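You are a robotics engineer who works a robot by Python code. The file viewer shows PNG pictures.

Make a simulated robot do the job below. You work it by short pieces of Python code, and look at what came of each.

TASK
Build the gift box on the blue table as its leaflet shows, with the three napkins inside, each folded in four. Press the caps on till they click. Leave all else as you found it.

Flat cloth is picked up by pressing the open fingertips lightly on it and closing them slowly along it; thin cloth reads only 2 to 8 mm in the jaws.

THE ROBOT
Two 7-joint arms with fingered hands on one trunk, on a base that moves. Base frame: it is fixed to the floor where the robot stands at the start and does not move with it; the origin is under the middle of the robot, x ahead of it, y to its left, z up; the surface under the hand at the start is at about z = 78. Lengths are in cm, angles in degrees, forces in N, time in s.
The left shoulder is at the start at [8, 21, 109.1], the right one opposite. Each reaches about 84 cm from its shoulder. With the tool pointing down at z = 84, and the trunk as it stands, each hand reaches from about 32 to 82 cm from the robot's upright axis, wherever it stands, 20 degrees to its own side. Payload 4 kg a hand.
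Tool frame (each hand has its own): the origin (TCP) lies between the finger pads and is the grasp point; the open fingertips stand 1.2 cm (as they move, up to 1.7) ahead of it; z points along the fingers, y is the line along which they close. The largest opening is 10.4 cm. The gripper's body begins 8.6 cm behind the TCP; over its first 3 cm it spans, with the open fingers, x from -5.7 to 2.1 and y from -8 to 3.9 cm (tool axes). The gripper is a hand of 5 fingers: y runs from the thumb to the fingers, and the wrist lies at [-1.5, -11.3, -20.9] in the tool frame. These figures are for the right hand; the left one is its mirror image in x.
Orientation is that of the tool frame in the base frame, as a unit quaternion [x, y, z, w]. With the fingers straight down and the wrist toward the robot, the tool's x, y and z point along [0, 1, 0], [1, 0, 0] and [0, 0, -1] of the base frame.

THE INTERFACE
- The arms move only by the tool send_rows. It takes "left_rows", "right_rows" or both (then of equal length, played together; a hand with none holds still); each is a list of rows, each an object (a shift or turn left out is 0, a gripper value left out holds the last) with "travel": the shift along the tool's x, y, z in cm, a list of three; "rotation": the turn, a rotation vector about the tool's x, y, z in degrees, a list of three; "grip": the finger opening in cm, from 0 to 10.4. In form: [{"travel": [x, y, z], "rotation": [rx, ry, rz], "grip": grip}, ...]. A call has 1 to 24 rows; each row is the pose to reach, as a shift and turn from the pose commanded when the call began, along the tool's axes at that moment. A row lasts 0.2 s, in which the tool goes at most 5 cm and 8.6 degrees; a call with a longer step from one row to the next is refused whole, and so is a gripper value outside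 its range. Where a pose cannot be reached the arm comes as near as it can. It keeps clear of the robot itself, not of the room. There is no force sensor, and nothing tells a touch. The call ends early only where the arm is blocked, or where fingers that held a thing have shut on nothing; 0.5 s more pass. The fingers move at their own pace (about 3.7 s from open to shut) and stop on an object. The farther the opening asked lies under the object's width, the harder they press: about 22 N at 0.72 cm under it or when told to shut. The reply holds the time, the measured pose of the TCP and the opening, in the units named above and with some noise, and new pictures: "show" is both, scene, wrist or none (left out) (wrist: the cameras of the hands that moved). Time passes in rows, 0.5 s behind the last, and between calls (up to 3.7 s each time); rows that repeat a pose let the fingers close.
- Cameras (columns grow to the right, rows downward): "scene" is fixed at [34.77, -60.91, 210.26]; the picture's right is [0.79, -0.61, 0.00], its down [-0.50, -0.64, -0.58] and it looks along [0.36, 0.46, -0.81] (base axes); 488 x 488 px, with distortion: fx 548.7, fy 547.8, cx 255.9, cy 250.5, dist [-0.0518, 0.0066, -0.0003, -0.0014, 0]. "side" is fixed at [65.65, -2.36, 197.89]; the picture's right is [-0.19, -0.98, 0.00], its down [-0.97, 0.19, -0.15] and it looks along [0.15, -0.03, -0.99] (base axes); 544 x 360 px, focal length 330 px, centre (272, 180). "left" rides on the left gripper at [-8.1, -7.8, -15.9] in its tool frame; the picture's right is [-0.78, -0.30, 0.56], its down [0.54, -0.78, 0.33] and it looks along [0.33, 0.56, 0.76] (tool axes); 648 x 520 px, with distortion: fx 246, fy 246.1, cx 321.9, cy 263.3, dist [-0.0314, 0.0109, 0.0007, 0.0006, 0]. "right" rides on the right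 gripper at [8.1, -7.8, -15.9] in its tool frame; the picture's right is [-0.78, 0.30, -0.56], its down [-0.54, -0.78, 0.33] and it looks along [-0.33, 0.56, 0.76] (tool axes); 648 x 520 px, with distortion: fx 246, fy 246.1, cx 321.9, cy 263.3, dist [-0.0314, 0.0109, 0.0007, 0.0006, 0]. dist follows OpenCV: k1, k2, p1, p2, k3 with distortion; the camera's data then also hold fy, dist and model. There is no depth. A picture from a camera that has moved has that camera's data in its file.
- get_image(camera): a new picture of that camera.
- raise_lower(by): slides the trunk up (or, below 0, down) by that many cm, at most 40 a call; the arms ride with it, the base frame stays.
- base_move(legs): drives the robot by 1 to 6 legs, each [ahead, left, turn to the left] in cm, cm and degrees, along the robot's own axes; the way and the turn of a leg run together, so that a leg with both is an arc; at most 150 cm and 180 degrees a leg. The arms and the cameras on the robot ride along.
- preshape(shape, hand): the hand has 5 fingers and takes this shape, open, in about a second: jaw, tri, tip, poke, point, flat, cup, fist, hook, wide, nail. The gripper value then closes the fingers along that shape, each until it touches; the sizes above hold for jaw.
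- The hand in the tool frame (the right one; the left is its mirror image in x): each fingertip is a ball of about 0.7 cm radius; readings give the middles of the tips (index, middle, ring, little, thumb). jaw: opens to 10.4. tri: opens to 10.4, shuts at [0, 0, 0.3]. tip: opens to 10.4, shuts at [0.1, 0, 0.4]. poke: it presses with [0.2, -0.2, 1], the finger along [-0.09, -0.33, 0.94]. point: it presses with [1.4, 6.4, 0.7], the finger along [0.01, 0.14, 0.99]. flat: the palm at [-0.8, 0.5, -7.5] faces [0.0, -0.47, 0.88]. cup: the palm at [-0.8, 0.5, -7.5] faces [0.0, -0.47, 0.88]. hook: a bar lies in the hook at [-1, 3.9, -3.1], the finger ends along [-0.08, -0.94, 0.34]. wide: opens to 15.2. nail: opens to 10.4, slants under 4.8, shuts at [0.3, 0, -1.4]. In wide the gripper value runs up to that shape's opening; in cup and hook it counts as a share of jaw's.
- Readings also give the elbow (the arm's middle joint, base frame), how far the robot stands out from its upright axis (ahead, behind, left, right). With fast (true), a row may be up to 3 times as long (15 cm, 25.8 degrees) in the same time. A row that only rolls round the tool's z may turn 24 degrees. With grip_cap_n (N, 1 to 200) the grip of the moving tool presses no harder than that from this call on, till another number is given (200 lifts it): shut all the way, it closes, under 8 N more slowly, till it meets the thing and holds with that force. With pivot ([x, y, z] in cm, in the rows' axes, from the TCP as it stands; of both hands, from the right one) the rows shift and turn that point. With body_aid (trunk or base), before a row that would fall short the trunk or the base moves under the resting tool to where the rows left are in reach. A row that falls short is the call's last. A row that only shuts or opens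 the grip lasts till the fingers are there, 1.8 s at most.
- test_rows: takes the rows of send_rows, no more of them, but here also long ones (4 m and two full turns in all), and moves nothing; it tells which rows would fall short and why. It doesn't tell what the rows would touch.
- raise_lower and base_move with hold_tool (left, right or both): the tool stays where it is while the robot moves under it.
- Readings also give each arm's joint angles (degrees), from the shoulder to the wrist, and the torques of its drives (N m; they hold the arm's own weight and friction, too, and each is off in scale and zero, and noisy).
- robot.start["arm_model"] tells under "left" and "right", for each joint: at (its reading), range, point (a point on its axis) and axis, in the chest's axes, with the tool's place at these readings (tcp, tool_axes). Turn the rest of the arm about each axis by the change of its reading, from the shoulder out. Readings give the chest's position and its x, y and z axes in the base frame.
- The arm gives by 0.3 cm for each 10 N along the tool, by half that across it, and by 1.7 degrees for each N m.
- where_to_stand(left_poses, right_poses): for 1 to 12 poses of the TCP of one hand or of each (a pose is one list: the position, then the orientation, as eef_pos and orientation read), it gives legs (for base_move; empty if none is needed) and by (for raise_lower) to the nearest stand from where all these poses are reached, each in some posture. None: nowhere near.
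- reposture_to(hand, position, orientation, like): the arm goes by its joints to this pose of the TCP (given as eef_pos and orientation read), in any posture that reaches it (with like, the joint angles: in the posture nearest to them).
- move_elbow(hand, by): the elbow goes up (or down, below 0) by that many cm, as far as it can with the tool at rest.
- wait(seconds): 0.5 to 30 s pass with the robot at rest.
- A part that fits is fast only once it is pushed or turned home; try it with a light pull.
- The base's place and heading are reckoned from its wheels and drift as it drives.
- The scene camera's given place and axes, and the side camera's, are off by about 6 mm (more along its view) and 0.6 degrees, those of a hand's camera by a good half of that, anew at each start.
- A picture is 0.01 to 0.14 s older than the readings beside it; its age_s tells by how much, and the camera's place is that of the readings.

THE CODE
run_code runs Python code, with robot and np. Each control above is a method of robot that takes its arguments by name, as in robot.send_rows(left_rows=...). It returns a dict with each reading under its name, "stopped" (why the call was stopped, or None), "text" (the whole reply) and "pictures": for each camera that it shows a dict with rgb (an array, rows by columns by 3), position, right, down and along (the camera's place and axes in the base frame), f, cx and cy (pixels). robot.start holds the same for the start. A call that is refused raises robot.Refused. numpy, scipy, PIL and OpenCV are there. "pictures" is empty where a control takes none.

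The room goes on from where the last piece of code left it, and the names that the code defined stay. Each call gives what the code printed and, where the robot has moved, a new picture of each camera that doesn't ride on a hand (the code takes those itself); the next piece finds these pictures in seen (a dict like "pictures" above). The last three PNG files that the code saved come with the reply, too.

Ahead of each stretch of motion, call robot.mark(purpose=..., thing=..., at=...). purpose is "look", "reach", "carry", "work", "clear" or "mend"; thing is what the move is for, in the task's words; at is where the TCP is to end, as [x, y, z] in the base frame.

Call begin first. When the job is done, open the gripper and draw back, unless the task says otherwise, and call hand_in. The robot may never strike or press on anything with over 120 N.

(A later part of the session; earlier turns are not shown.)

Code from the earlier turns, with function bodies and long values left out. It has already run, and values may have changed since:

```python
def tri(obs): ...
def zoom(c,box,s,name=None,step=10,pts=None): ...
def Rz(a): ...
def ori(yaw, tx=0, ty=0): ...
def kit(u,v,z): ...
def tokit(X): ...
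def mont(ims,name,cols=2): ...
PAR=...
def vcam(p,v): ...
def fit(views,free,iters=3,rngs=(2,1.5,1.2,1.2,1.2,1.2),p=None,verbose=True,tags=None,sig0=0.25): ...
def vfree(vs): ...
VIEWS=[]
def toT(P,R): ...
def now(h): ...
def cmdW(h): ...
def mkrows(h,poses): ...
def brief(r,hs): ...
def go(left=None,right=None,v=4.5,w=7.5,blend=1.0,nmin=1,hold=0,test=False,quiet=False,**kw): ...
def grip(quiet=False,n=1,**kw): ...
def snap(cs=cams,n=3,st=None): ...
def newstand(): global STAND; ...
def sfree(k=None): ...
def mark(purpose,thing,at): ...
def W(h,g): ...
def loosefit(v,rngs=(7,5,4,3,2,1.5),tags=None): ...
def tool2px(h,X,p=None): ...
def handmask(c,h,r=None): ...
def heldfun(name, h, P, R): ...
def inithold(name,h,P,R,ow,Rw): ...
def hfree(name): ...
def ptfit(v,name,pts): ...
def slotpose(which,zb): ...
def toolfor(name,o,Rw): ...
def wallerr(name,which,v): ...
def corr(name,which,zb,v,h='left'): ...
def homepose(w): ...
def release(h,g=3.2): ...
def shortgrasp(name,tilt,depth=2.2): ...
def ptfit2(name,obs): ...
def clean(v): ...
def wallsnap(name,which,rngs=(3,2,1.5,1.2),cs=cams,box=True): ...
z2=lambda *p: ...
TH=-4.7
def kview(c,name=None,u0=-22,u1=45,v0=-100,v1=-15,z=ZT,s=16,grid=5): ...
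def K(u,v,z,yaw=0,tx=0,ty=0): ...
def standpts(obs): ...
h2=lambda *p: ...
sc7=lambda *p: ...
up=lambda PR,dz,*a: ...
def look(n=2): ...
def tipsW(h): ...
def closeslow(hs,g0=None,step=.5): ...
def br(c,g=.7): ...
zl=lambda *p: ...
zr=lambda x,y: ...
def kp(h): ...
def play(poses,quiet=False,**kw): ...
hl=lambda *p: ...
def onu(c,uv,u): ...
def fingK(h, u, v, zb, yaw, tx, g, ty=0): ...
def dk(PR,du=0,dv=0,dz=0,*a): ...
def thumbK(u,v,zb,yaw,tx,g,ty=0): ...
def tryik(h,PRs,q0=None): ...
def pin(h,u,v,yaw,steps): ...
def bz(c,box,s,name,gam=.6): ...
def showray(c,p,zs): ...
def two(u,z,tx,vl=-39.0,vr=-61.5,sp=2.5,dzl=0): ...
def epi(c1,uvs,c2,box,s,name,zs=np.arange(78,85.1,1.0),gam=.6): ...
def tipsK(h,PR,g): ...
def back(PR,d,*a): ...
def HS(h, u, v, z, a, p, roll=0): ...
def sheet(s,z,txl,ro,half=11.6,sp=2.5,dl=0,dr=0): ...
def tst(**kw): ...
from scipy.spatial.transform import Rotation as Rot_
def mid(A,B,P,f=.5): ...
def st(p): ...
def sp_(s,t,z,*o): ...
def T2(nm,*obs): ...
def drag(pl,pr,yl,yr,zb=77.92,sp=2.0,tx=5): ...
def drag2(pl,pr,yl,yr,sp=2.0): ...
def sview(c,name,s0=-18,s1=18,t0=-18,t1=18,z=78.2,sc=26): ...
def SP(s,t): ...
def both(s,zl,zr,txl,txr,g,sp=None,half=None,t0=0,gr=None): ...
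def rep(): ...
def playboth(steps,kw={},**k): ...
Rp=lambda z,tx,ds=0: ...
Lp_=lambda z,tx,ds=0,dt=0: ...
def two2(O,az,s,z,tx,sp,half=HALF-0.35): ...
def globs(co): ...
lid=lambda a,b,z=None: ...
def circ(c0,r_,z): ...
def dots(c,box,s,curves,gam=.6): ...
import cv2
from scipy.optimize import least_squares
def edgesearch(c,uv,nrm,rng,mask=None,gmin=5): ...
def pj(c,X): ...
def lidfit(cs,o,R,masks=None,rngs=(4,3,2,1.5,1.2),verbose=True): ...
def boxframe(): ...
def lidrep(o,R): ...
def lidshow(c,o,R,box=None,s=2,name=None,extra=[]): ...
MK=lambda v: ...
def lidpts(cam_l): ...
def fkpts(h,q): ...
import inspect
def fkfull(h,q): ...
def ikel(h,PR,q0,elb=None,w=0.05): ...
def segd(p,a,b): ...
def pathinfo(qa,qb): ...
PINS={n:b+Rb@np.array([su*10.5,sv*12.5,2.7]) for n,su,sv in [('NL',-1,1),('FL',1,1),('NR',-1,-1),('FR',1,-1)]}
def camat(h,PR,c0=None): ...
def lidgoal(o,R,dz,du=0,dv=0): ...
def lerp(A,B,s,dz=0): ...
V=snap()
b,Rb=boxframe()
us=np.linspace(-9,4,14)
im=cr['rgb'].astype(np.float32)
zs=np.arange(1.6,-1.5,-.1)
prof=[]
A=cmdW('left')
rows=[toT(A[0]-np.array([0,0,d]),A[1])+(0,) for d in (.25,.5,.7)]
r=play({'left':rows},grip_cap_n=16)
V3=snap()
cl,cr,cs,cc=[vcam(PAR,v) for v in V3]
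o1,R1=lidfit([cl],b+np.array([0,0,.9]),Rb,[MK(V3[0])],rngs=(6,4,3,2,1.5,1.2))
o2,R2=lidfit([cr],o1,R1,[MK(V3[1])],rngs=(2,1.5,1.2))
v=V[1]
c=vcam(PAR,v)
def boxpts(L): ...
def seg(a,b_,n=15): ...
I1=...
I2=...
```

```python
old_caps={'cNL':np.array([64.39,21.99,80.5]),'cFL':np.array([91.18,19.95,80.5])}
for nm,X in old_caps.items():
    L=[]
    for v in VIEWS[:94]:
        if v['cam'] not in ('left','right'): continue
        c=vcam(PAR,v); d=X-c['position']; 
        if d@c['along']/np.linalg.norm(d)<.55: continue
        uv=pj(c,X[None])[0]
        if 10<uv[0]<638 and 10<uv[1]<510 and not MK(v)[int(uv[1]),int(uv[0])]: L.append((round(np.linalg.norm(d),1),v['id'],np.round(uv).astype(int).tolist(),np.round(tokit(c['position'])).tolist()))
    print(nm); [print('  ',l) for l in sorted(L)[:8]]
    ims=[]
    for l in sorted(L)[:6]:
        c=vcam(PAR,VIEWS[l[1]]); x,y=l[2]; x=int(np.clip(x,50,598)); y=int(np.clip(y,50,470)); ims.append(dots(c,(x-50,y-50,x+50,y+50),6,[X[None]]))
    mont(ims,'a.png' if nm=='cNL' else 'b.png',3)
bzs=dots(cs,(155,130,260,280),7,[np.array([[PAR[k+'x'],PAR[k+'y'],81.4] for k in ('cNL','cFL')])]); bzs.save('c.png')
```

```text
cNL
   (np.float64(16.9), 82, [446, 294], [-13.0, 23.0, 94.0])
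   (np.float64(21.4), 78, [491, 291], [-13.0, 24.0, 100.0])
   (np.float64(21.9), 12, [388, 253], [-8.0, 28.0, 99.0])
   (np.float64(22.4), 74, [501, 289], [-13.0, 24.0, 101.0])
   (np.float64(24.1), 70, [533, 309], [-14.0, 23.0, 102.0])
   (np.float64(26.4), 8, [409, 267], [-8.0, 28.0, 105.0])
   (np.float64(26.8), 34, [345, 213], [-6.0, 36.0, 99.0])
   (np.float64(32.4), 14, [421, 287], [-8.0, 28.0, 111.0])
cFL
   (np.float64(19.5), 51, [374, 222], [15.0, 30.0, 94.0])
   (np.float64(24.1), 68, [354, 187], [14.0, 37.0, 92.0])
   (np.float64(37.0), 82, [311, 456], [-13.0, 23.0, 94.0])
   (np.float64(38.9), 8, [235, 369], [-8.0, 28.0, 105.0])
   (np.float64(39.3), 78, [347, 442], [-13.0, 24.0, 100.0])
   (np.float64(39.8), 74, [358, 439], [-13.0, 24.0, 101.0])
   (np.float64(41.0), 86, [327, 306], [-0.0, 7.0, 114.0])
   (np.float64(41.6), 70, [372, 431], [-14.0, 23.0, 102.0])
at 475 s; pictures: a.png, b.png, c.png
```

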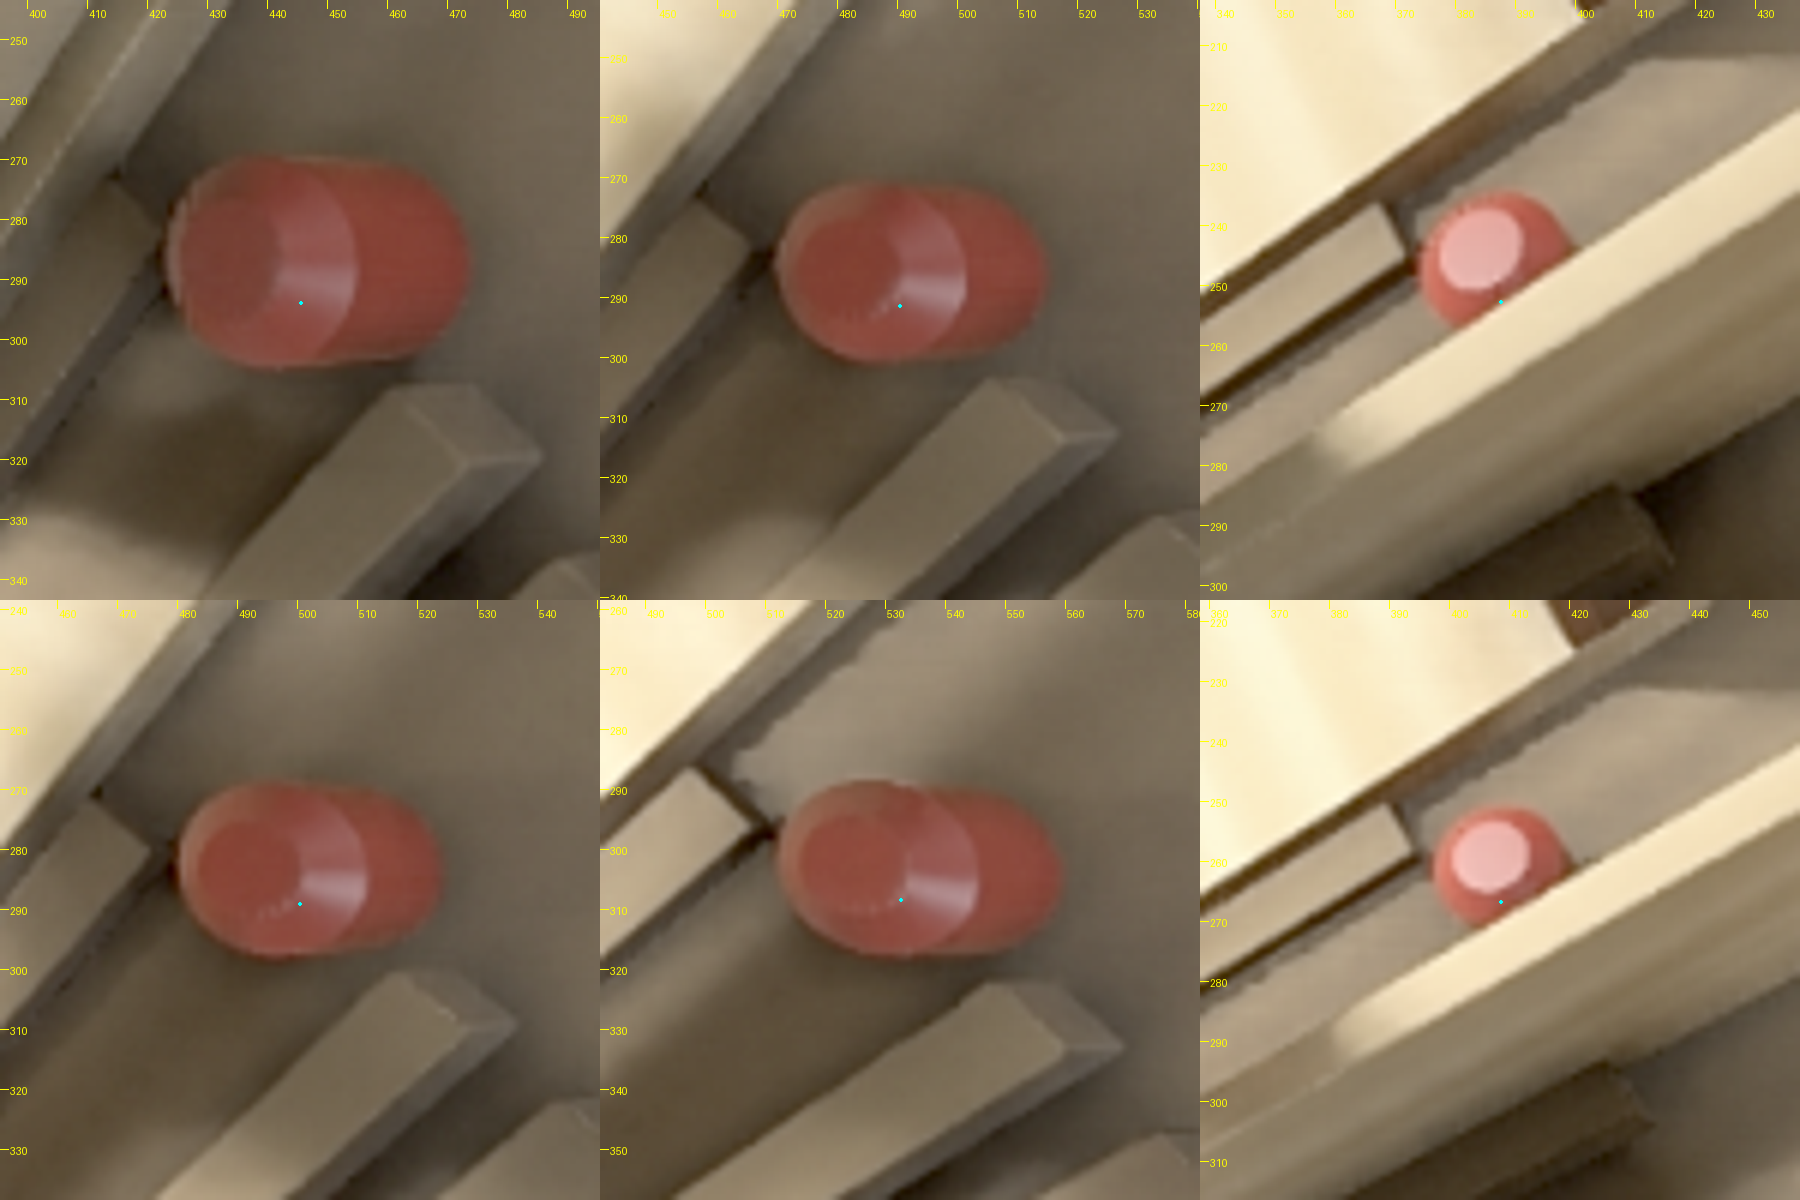

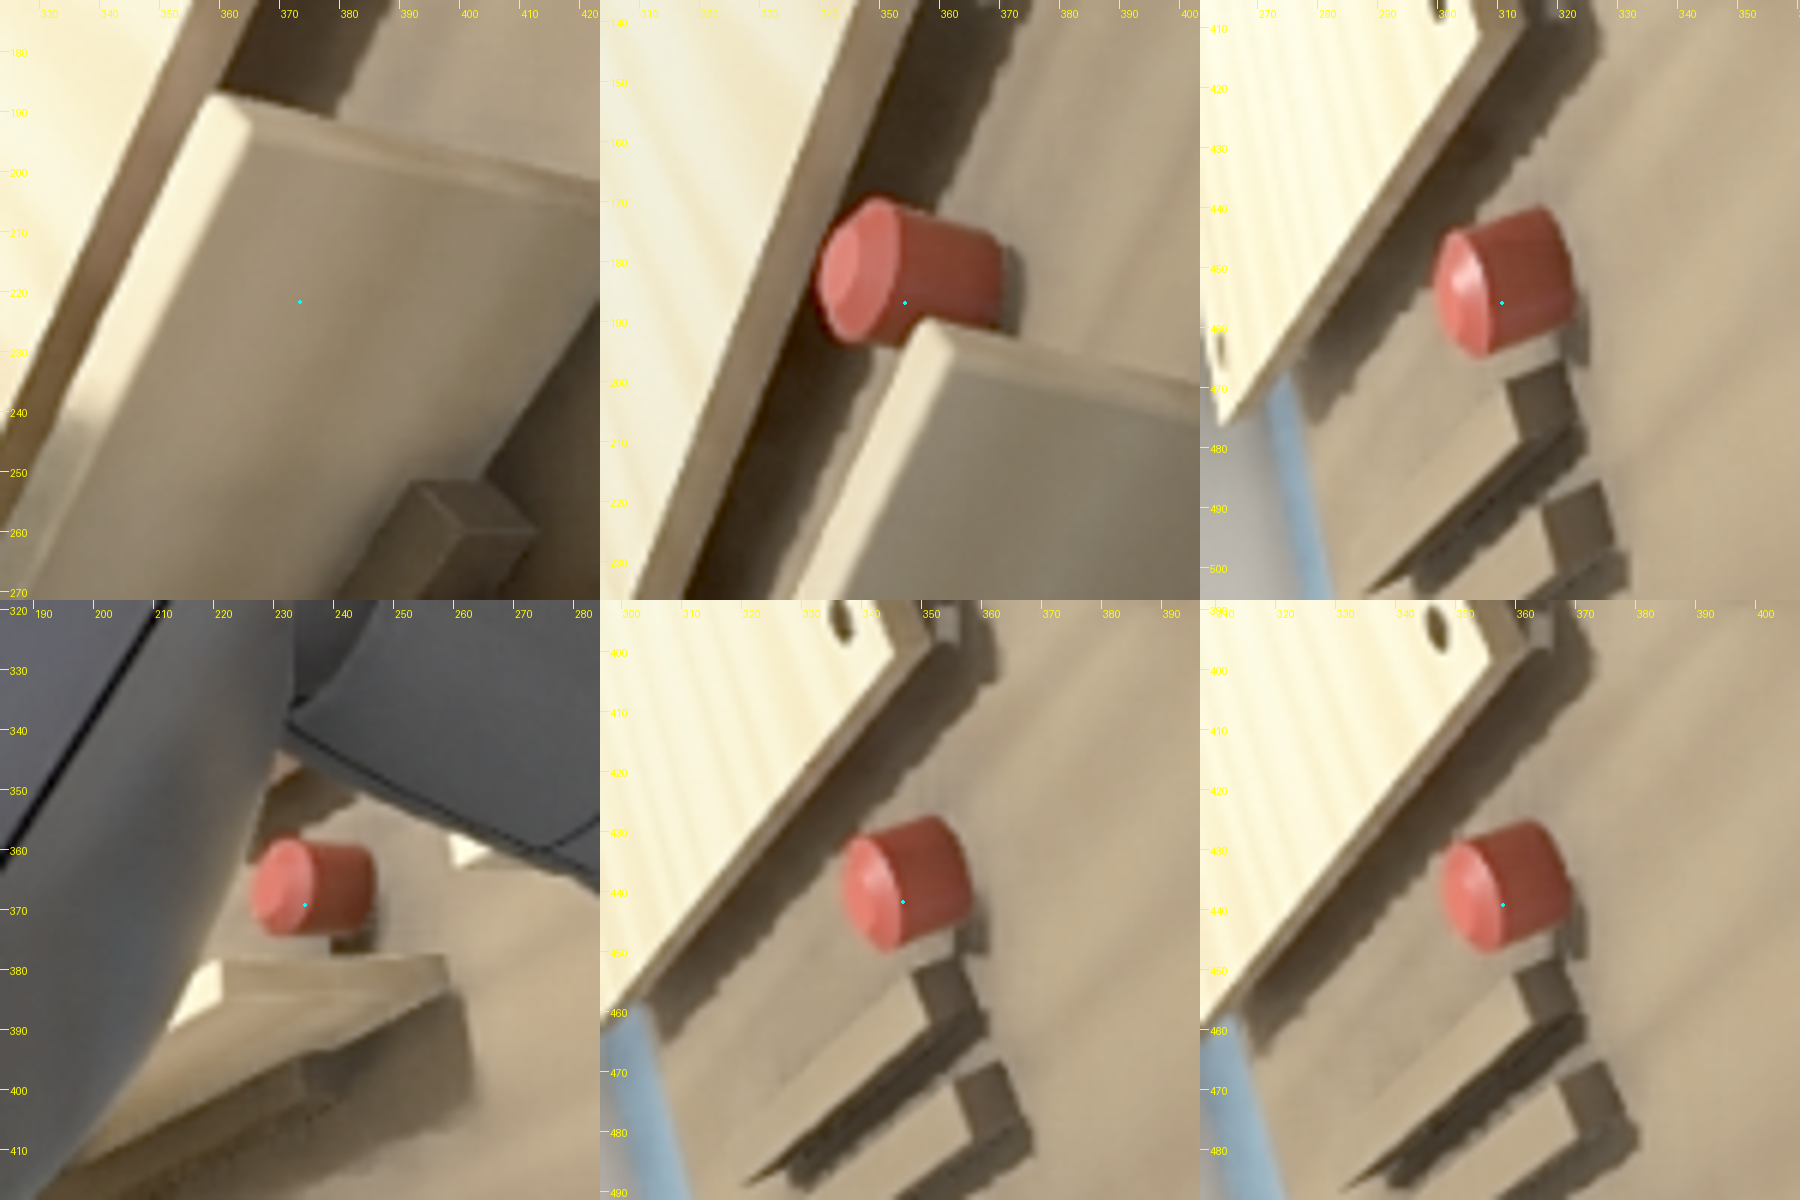

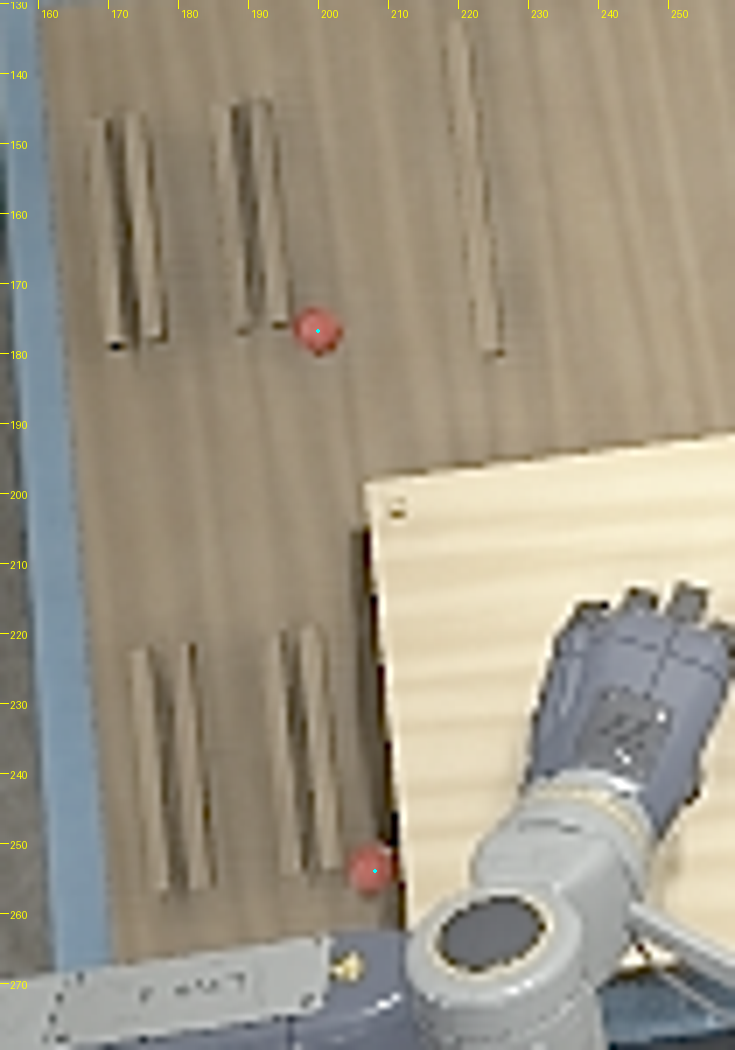

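```python
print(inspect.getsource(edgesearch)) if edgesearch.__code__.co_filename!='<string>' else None
CAP=dict(R=1.05,h1=1.75,r2=.6,h2=2.3)
def cappts(d,cp):
    # d: camera position in cap frame; returns param spec so dims can vary
    az=np.arctan2(d[1],d[0]); hd=np.hypot(d[0],d[1]); half=np.arccos(min(1,cp['R']/max(hd,1.1)))
    S=[]
    for a in np.linspace(0,2*np.pi,24,endpoint=False):
        n=np.array([np.cos(a)*(cp['h2']-cp['h1']),np.sin(a)*(cp['h2']-cp['h1']),cp['R']-cp['r2']]); X=np.array([cp['R']*np.cos(a),cp['R']*np.sin(a),cp['h1']]); cv=(n@(d-X))/np.linalg.norm(n)/np.linalg.norm(d-X)
        if cv>.25 or cv<-.05: S.append((0,a,0))
        if cv>.25: S.append((1,a,0))
    for a in az+np.linspace(-half,half,17)[1:-1]: S.append((2,a,0))
    if hd/np.linalg.norm(d)>.3:
        for s in (-1,1):
            for t in np.linspace(.12,.88,7): S.append((3,az+s*half,t))
    return np.array(S)
def capX(S,cp):
    k,a,t=S.T; r=np.where(k==0,cp['r2'],cp['R']); z=np.select([k==0,k==1,k==2],[cp['h2'],cp['h1'],0],t*cp['h1'])
    X=np.c_[r*np.cos(a),r*np.sin(a),z]; T=np.where((k==3)[:,None],np.array([0,0,1.]),np.c_[-np.sin(a),np.cos(a),0*a]); return X,T
def capfit(cs_,o,R=np.eye(3),free='xy',masks=None,rngs=(3,2,1.5,1.2),cp=None,dims=False,prior=None,verbose=True,kinds=(0,1,2,3)):
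    cp=dict(cp or CAP); idx=['xyzab'.index(f) for f in free]; o=np.array(o,float); o0,R0=o.copy(),R.copy()
    for rng in rngs:
        obs=[]
        for ci,c in enumerate(cs_):
            S=cappts(R.T@(np.array(c['position'])-o),cp); S=S[np.isin(S[:,0],kinds)]; X,T=capX(S,cp); Xw=o+X@R.T
            uv=pj(c,Xw); tg=pj(c,Xw+.02*T@R.T)-uv; tg/=np.linalg.norm(tg,axis=1)[:,None]+1e-9; nr=np.c_[-tg[:,1],tg[:,0]]
            off,ok=edgesearch(c,uv,nr,rng,None if masks is None else masks[ci])
            obs.append((c,S[ok],uv[ok]+nr[ok]*off[ok,None],nr[ok]))
        def un(x):
            y=np.zeros(5); y[idx]=x[:len(idx)]; c2=dict(cp)
            if dims:
                for k,dv in zip(c2,x[len(idx):]): c2[k]+=dv
            return o+y[:3],Rot_.from_rotvec(np.radians([y[3],y[4],0])).as_matrix()@R,c2
        def rs(x,parts=False):
            o_,R_,c2=un(x); out=[((pj(c,o_+capX(S,c2)[0]@R_.T)-m)*nr).sum(1) if len(S) else np.zeros(0) for c,S,m,nr in obs]
            pr=[] if prior is None else list(prior(o_,R_))
            return out if parts else np.r_[np.concatenate(out),x*.02,pr]
        so=least_squares(rs,np.zeros(len(idx)+(4 if dims else 0)),loss='cauchy',f_scale=.3); parts=rs(so.x,True); o,R,cp=un(so.x)
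    if verbose: print('capfit',[(len(p),round(float(np.median(np.abs(p))*1.48),2)) for p in parts if len(p)],'kit',np.round(tokit(o),2),'tilt',np.round(np.degrees(np.arcsin((Rz(TH).T@R[:,2])[:2])),1),({k:round(float(v),2) for k,v in cp.items()} if dims else ''))
    return (o,R,cp) if dims else (o,R)
def capshow(c,o,R=np.eye(3),hw=35,s=9,extra=[],cp=None):
    cp=cp or CAP; S=cappts(R.T@(np.array(c['position'])-o),cp); Xw=o+capX(S,cp)[0]@R.T; x,y=pj(c,(o+R[:,2])[None])[0].round().astype(int)
    H,Wd=c['rgb'].shape[:2]; x=int(np.clip(x,hw,Wd-hw)); y=int(np.clip(y,hw,H-hw))
    return dots(c,(x-hw,y-hw,x+hw,y+hw),s,[Xw]+extra,gam=.7)
cc_={i:vcam(PAR,VIEWS[i]) for i in (82,78,74,70,68,34,12,8)}
X=tri([(cc_[82],(433.5,287)),(cc_[70],(524.5,302.5)),(cc_[12],(384.7,244))]) if False else None
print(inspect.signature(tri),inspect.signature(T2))
T2('capNL top',(cc_[82],(433.5,287)),(cc_[70],(524.5,302.5)),(cc_[12],(384.7,244)),(cc_[8],(407.3,259.3)))
T2('rail NL top inner end',(cc_[82],(461,307.7)),(cc_[70],(547,322.5)),(cc_[78],(505,303.3)),(cc_[74],(517,310.3)))
T2('rail NL top outer end',(cc_[82],(474,321)),(cc_[70],(558,333.5)),(cc_[78],(518,314)),(cc_[74],(529,320.3)))
T2('jig top outer end',(cc_[82],(422.5,282.5)),(cc_[70],(508,296.5)),(cc_[12],(372.5,244.7)),(cc_[8],(394.7,259.5)))
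T2('capFL top',(cc_[68],(344.8,181.3)),(cc_[82],(303,453.5)),(cc_[74],(351.5,437.5)),(cc_[8],(230,366)))
T2('rail FL top inner end',(cc_[82],(311.3,468.5)),(cc_[74],(360.3,451.7)),(cc_[78],(349,454.3)))
```

```text
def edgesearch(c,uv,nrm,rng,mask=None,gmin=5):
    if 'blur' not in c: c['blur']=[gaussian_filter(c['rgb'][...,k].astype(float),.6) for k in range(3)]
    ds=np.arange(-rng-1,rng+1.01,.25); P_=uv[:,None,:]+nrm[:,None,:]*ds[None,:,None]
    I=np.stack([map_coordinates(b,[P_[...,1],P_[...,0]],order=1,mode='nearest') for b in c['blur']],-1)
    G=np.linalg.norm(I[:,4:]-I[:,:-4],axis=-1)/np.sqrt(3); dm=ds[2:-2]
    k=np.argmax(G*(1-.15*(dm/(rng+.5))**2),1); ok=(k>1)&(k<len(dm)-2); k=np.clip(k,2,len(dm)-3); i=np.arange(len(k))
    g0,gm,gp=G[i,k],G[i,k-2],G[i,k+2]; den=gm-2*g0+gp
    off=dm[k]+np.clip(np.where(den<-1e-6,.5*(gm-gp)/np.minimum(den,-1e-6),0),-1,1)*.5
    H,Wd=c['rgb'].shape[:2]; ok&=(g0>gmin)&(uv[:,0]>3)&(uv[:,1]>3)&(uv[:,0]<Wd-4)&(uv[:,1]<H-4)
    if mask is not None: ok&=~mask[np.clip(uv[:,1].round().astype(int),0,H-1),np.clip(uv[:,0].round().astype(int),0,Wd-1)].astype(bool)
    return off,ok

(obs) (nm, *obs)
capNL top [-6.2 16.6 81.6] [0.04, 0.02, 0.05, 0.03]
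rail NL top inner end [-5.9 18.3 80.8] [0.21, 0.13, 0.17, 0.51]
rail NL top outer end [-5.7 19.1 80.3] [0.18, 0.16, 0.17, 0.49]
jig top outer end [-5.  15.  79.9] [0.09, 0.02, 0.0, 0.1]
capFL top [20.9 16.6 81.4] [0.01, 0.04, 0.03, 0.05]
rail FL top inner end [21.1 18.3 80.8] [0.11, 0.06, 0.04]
at 475 s; pictures: none, as the robot has not moved
```

```python
LIDZ=87.49
A=cmdW('left'); P0=A[0].copy()
mark('clear','lid',P0+[0,0,6])
rows=[toT(P0+np.array([0,0,d]),A[1])+(g,) for d,g in [(.6,0),(1.0,5.6),(1.15,5.6),(1.25,5.6),(1.3,5.6),(1.35,5.6),(1.4,5.6),(1.5,5.6)]]
r=play({'left':rows},grip_cap_n=16); print(r['left_fingertips'])
if r['left_opening']>4.8:
    H=K(20.4,15.7,90,-28,-2.5,0)
    mark('reach','far left cap',H[0])
    r=go(left=[(P0+np.array([0,0,7]),A[1],7),K(12,9,94,-26,-2,0)+(9,),H+(10.4,)],v=3.5)
    r=robot.preshape(shape='tri',hand='left'); LAST=r; print(r['left_fingertips'],r['left_opening'],r['left_shape'])
V=snap(); cl,cr,cs,cc=[vcam(PAR,v) for v in V]
zoom(cl,(0,0,648,520),2).save('a.png'); zoom(cr,(20,0,400,320),4).save('b.png')
```

```text
t=477.1 stopped=None
 left: uvz=[-0.66 -1.21 88.94] err=[-0.07 -0.13  0.08] open=5.51 q=[32, 75, -97, 120, 38, -74, 69]
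[[-0.54, 3.54, 0.34], [1.06, 3.49, 0.43], [2.8, 3.59, 0.1], [4.32, 3.8, -1.25], [0.04, -3.6, 0.27]]
t=479.6 stopped=None
 left: uvz=[20.33 15.68 90.15] err=[-0.07 -0.02  0.15] open=10.18 q=[45, 78, -86, 79, 73, -53, 6]
[[-0.85, 5.85, 0.26], [0.86, 5.92, 0.44], [2.36, -0.7, -5.26], [3.65, -0.92, -5.45], [0.03, -5.96, 0.23]] 10.18 tri
at 480 s; pictures: scene, side, a.png, b.png
```

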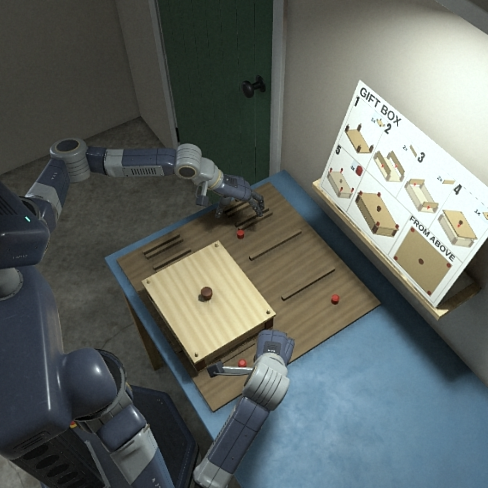

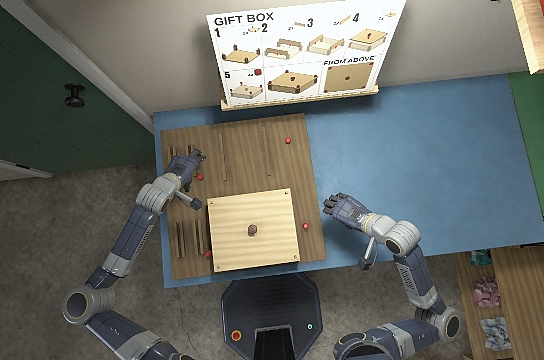

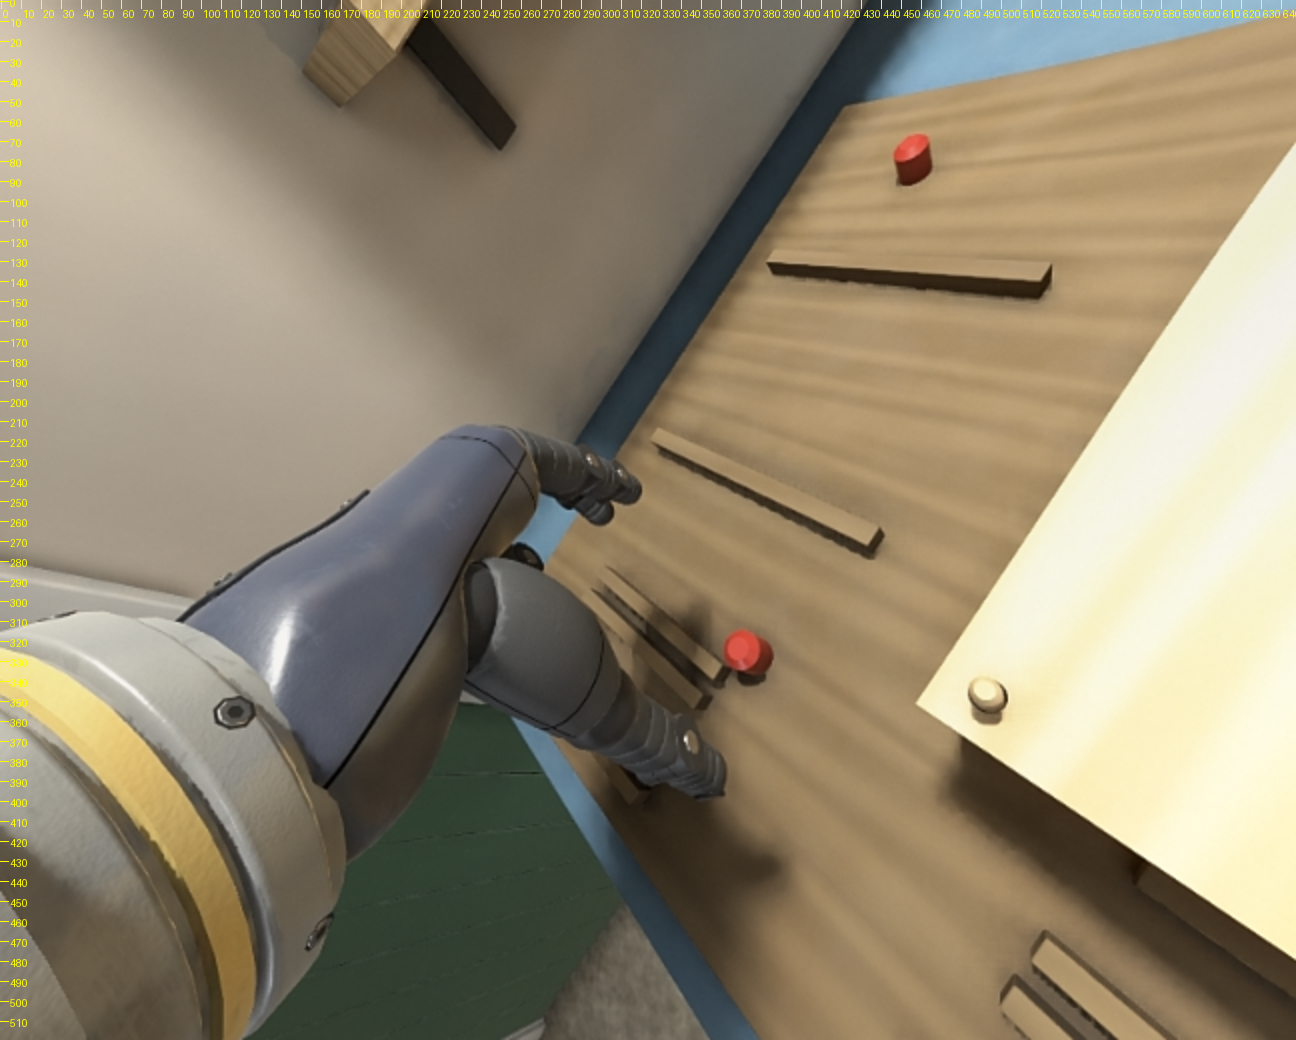

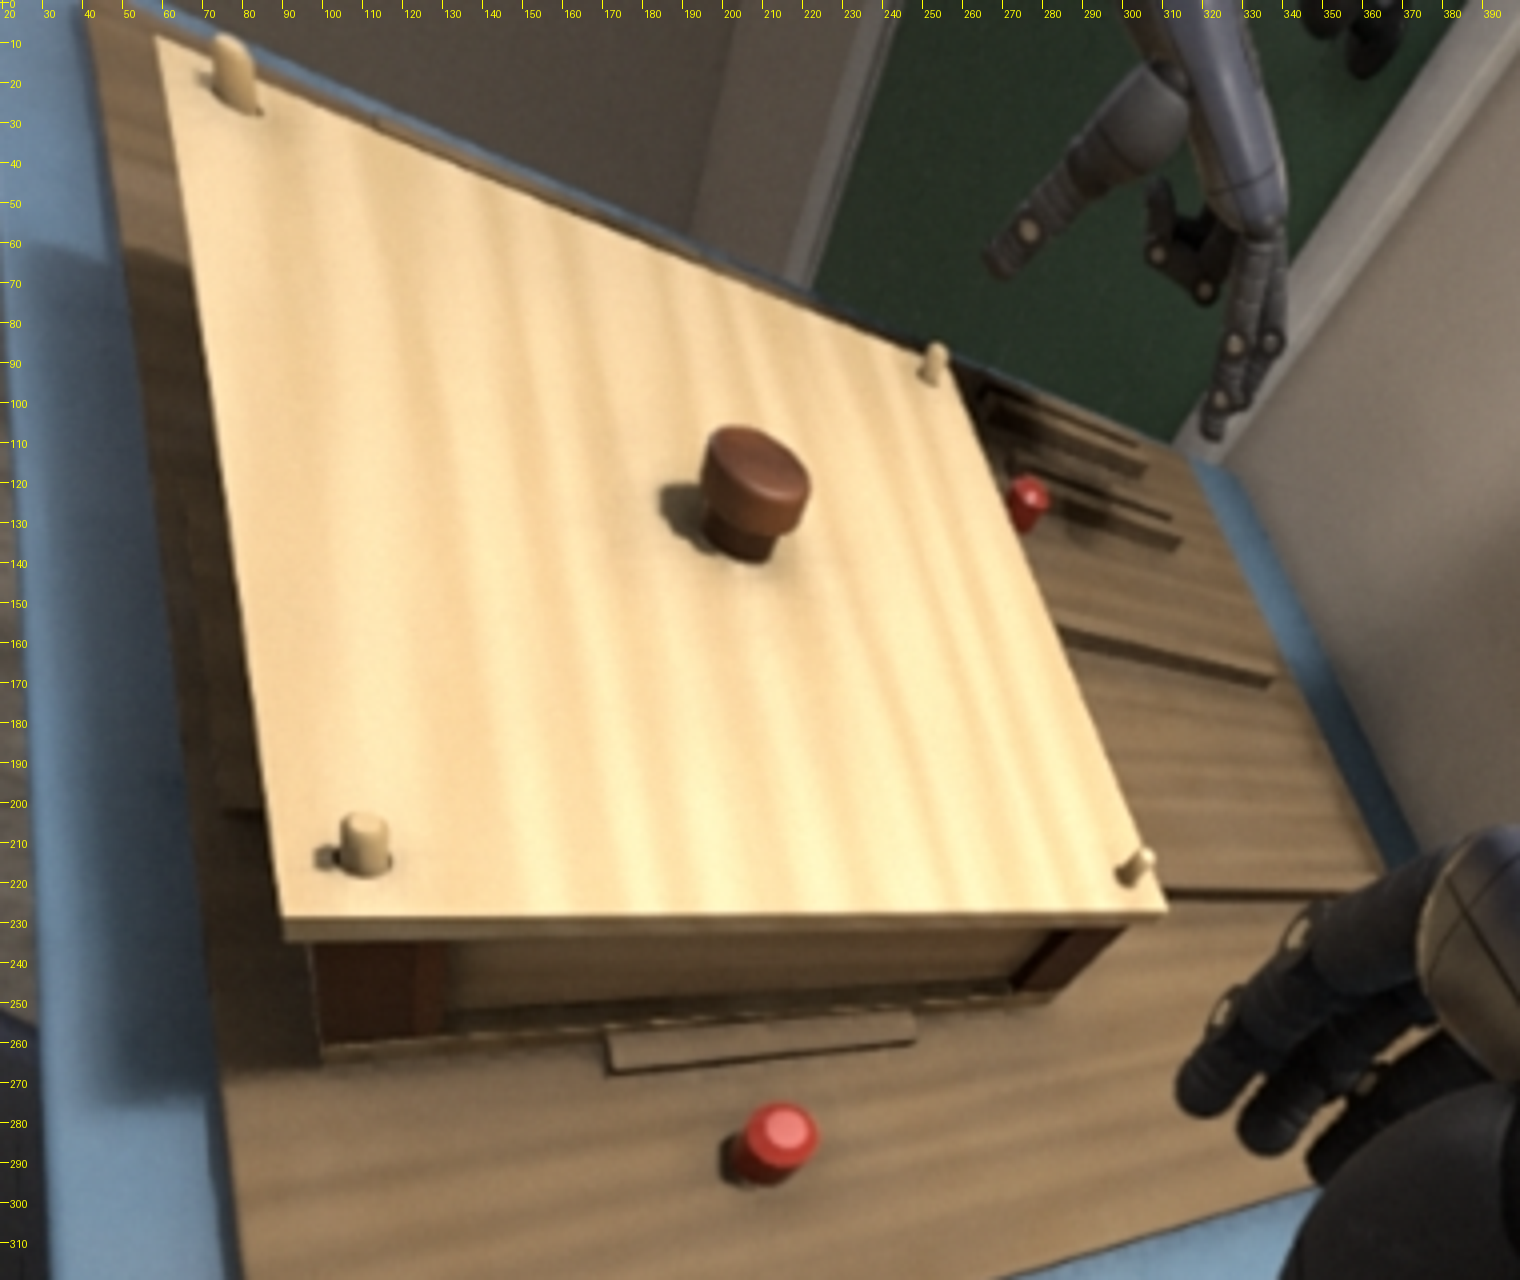

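```python
o,R_,cp=capfit([cc_[i] for i in (82,78,74,70)],kit(-6.2,16.6,79.28),free='xyz',dims=True)
o_,R_,cp2=capfit([cc_[i] for i in (68,82,78,74,70)],kit(20.9,16.6,79.28),free='xyz',dims=True,cp=cp)
CAP.update(cp)
ims=[capshow(cc_[82],o),capshow(cc_[68],o_)]
CAPS={}
CAPS['FL']=capfit([cl],np.array([PAR['cFLx'],PAR['cFLy'],79.28]))[0]; ims.append(capshow(cl,CAPS['FL']))
capfit([cl,cs,cc,cr],CAPS['FL'],free='xyz',rngs=(1.5,1.2))
CAPS['NR']=capfit([cr],np.array([PAR['cNRx'],PAR['cNRy'],79.28]))[0]; ims.append(capshow(cr,CAPS['NR']))
CAPS['FR']=capfit([cl,cs,cc],np.array([PAR['cFRx'],PAR['cFRy'],79.28]),rngs=(2,1.5,1.2))[0]; ims.append(capshow(cl,CAPS['FR']))
o1,R1=lidfit([cl],b+np.array([0,0,1.]),Rb,[MK(V[0])],rngs=(2,1.5,1.2)); lidrep(o1,R1)
PIN=dict(R=.41,h1=1.45,r2=.27,h2=1.7)
PB={n:np.r_[X[:2],LIDZ] for n,X in PINS.items()}
print({n:np.round(tokit(X),2).tolist() for n,X in PB.items()})
ims.append(capshow(cl,PB['FL'],cp=PIN,hw=21,s=15))
mont(ims,'a.png',3)
```

```text
capfit [(49, 0.22), (56, 0.36), (57, 0.29), (54, 0.28)] kit [-6.21 16.67 79.42] tilt [0. 0.] {'R': 1.04, 'h1': 1.87, 'r2': 0.42, 'h2': 2.02}
capfit [(54, 0.23), (56, 0.17), (57, 0.19), (55, 0.17), (56, 0.22)] kit [20.78 16.8  79.37] tilt [0. 0.] {'R': 1.03, 'h1': 1.87, 'r2': 0.59, 'h2': 2.29}
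capfit [(58, 0.27)] kit [20.64 15.89 79.28] tilt [0. 0.] 
capfit [(58, 0.26), (49, 0.83), (59, 0.26), (42, 1.1)] kit [20.6  15.88 79.37] tilt [0. 0.] 
capfit [(51, 0.33)] kit [ -0.87 -19.2   79.28] tilt [0. 0.] 
capfit [(57, 0.42), (47, 0.54), (58, 0.39)] kit [ 30.39 -17.02  79.28] tilt [0. 0.] 
code216:27: RuntimeWarning: invalid value encountered in cast
  if mask is not None: ok&=~mask[np.clip(uv[:,1].round().astype(int),0,H-1),np.clip(uv[:,0].round().astype(int),0,Wd-1)].astype(bool)
lidfit [(82, 0.12)]
 lid top centre in box frame [-0.1   0.09  0.79] rot [-6.46 -7.77 -0.61]
{'NL': [-10.72, 11.24, 87.49], 'FL': [10.28, 11.49, 87.49], 'NR': [-10.43, -13.75, 87.49], 'FR': [10.57, -13.51, 87.49]}
at 480 s; pictures: a.png
```

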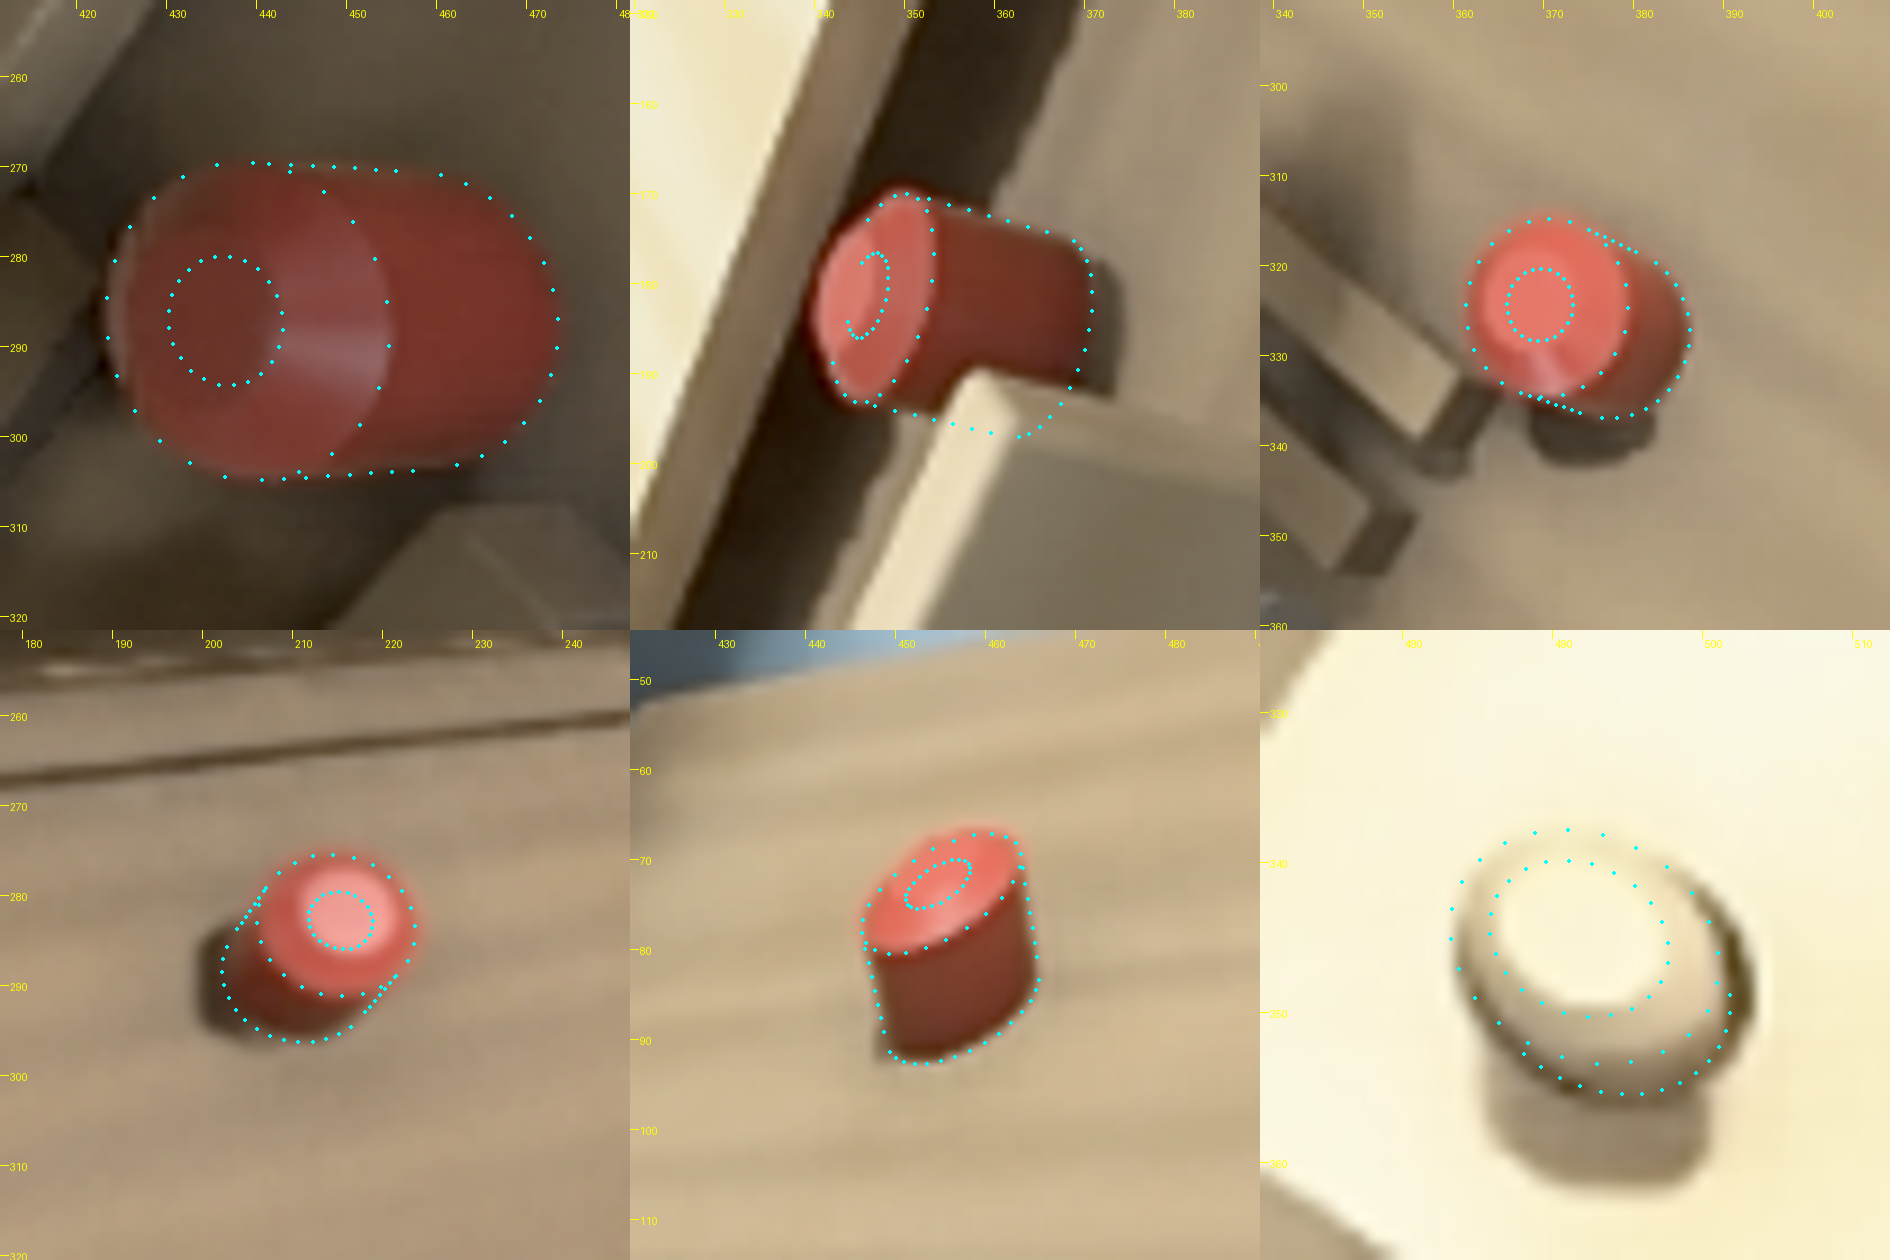

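```python
CAP.update(R=1.03,h1=1.88,r2=.6,h2=2.29); ZB=79.33
CAPS['FL']=capfit([cl],np.r_[CAPS['FL'][:2],ZB])[0]
def capgrasp(c0,yaw,tx=0,ty=0,h=1.2,yo=.11,xo=0):
    R=ori(yaw+TH,tx,ty); return c0+np.array([0,0,h])-R@np.array([xo,yo,.31]),R
G=capgrasp(CAPS['FL'],-28,-2); G=(G[0]-[0,0,.08],G[1]); print(tokit(G[0]))
mark('reach','far left cap',G[0])
A=cmdW('left'); n=13; rows=[]
for i in range(1,n+1):
    t=i/n; s=t*t*(3-2*t); P,R=lerp(A,G,s); P[:2]=A[0][:2]+(G[0][:2]-A[0][:2])*min(1,2*s); rows.append(toT(P,R)+(3.4,))
r=play({'left':rows},grip_cap_n=200); print(r['left_fingertips'])
CL=look(3)[0]; o,_=capfit([CL],CAPS['FL'],rngs=(2,1.5,1.2))
P,R=now('left'); print('cap axis at 1.2 in tool',R.T@(o+[0,0,1.2]-P))
capshow(CL,o,hw=70,s=7).save('a.png')
```

```text
capfit [(71, 0.2)] kit [20.62 15.88 79.33] tilt [0. 0.] 
[20.51 15.94 80.76]
t=483.4 stopped=None
 left: uvz=[20.37 15.92 80.89] err=[-0.14 -0.01  0.13] open=3.33 q=[44, 69, -92, 72, 68, -43, 3]
[[-0.84, 2.38, 0.42], [0.92, 2.42, 0.38], [2.47, -0.76, -5.44], [3.67, -0.81, -6.16], [-0.05, -2.5, 0.31]]
capfit [(51, 0.27)] kit [20.57 15.85 79.33] tilt [0. 0.] 
cap axis at 1.2 in tool [0.03 0.2  0.36]
at 483 s; pictures: scene, side, a.png
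```

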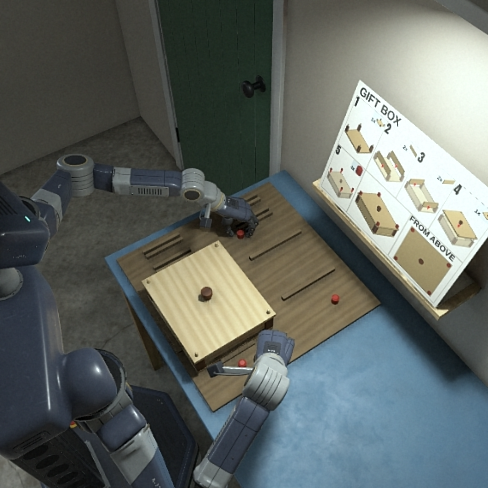

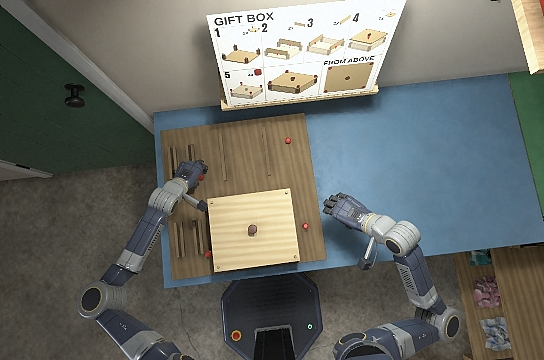

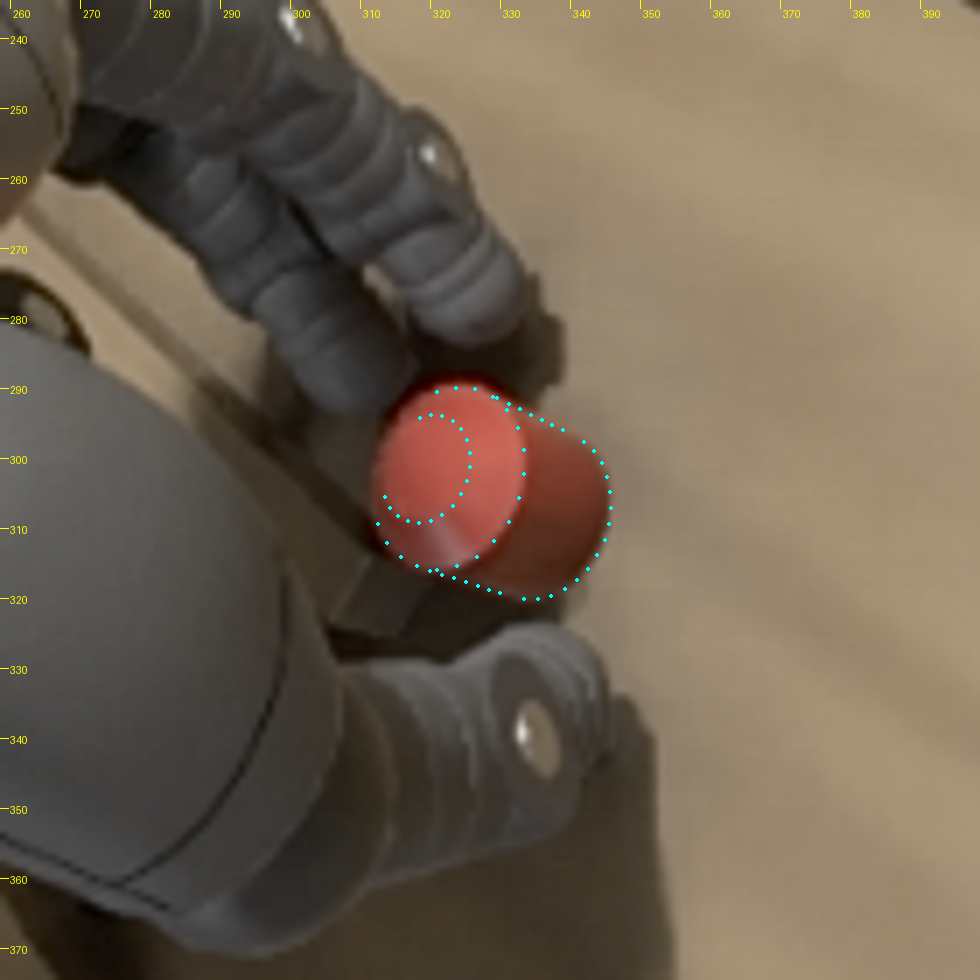

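```python
A=cmdW('left'); B=(A[0]+A[1]@np.array([0,.13,0]),A[1])
r=play({'left':[toT(*B)+(0,)]*8},grip_cap_n=7); print(r['left_fingertips'])
def heldfit(h,o=None,R=None,free='xyab',show=None,n=3,c=None):
    c=c or look(n)[0 if h=='left' else 1]; P,Rh=now(h)
    if o is None: o=P+Rh@HELD[h][0]; R=Rh@HELD[h][1]
    rgb=c['rgb'].astype(float); red=(rgb[...,0]>1.45*rgb[...,1])&(rgb[...,0]>1.5*rgb[...,2])&(rgb[...,0]>45)
    m=~(cv2.dilate(red.astype(np.uint8),np.ones((7,7),np.uint8))>0)
    o,R=capfit([c],o,R,free=free,masks=[m],rngs=(3,2,1.5,1.2))
    print('  bottom in tool',np.round(Rh.T@(o-P),2),'axis',np.round(Rh.T@R[:,2],3))
    HELD[h]=(Rh.T@(o-P),Rh.T@R); return c,o,R
HELD={}
c,o,R=heldfit('left',o,np.eye(3))
capshow(c,o,R,hw=45,s=11).save('a.png')
```

```text
t=485.5 stopped=None
 left: uvz=[20.48 15.92 80.92] err=[-0.15  0.05  0.16] open=1.26 q=[44, 69, -92, 72, 68, -43, 3]
[[-1.03, 1.2, 0.52], [0.97, 1.23, 0.49], [2.5, -0.63, -6.37], [3.67, -0.67, -6.82], [0.06, -1.7, 0.33]]
capfit [(48, 0.28)] kit [20.65 15.97 79.33] tilt [-2.4  1.4] 
  bottom in tool [0.11 0.08 1.59] axis [ 0.01 -0.02 -1.  ]
at 485 s; pictures: scene, side, a.png
```

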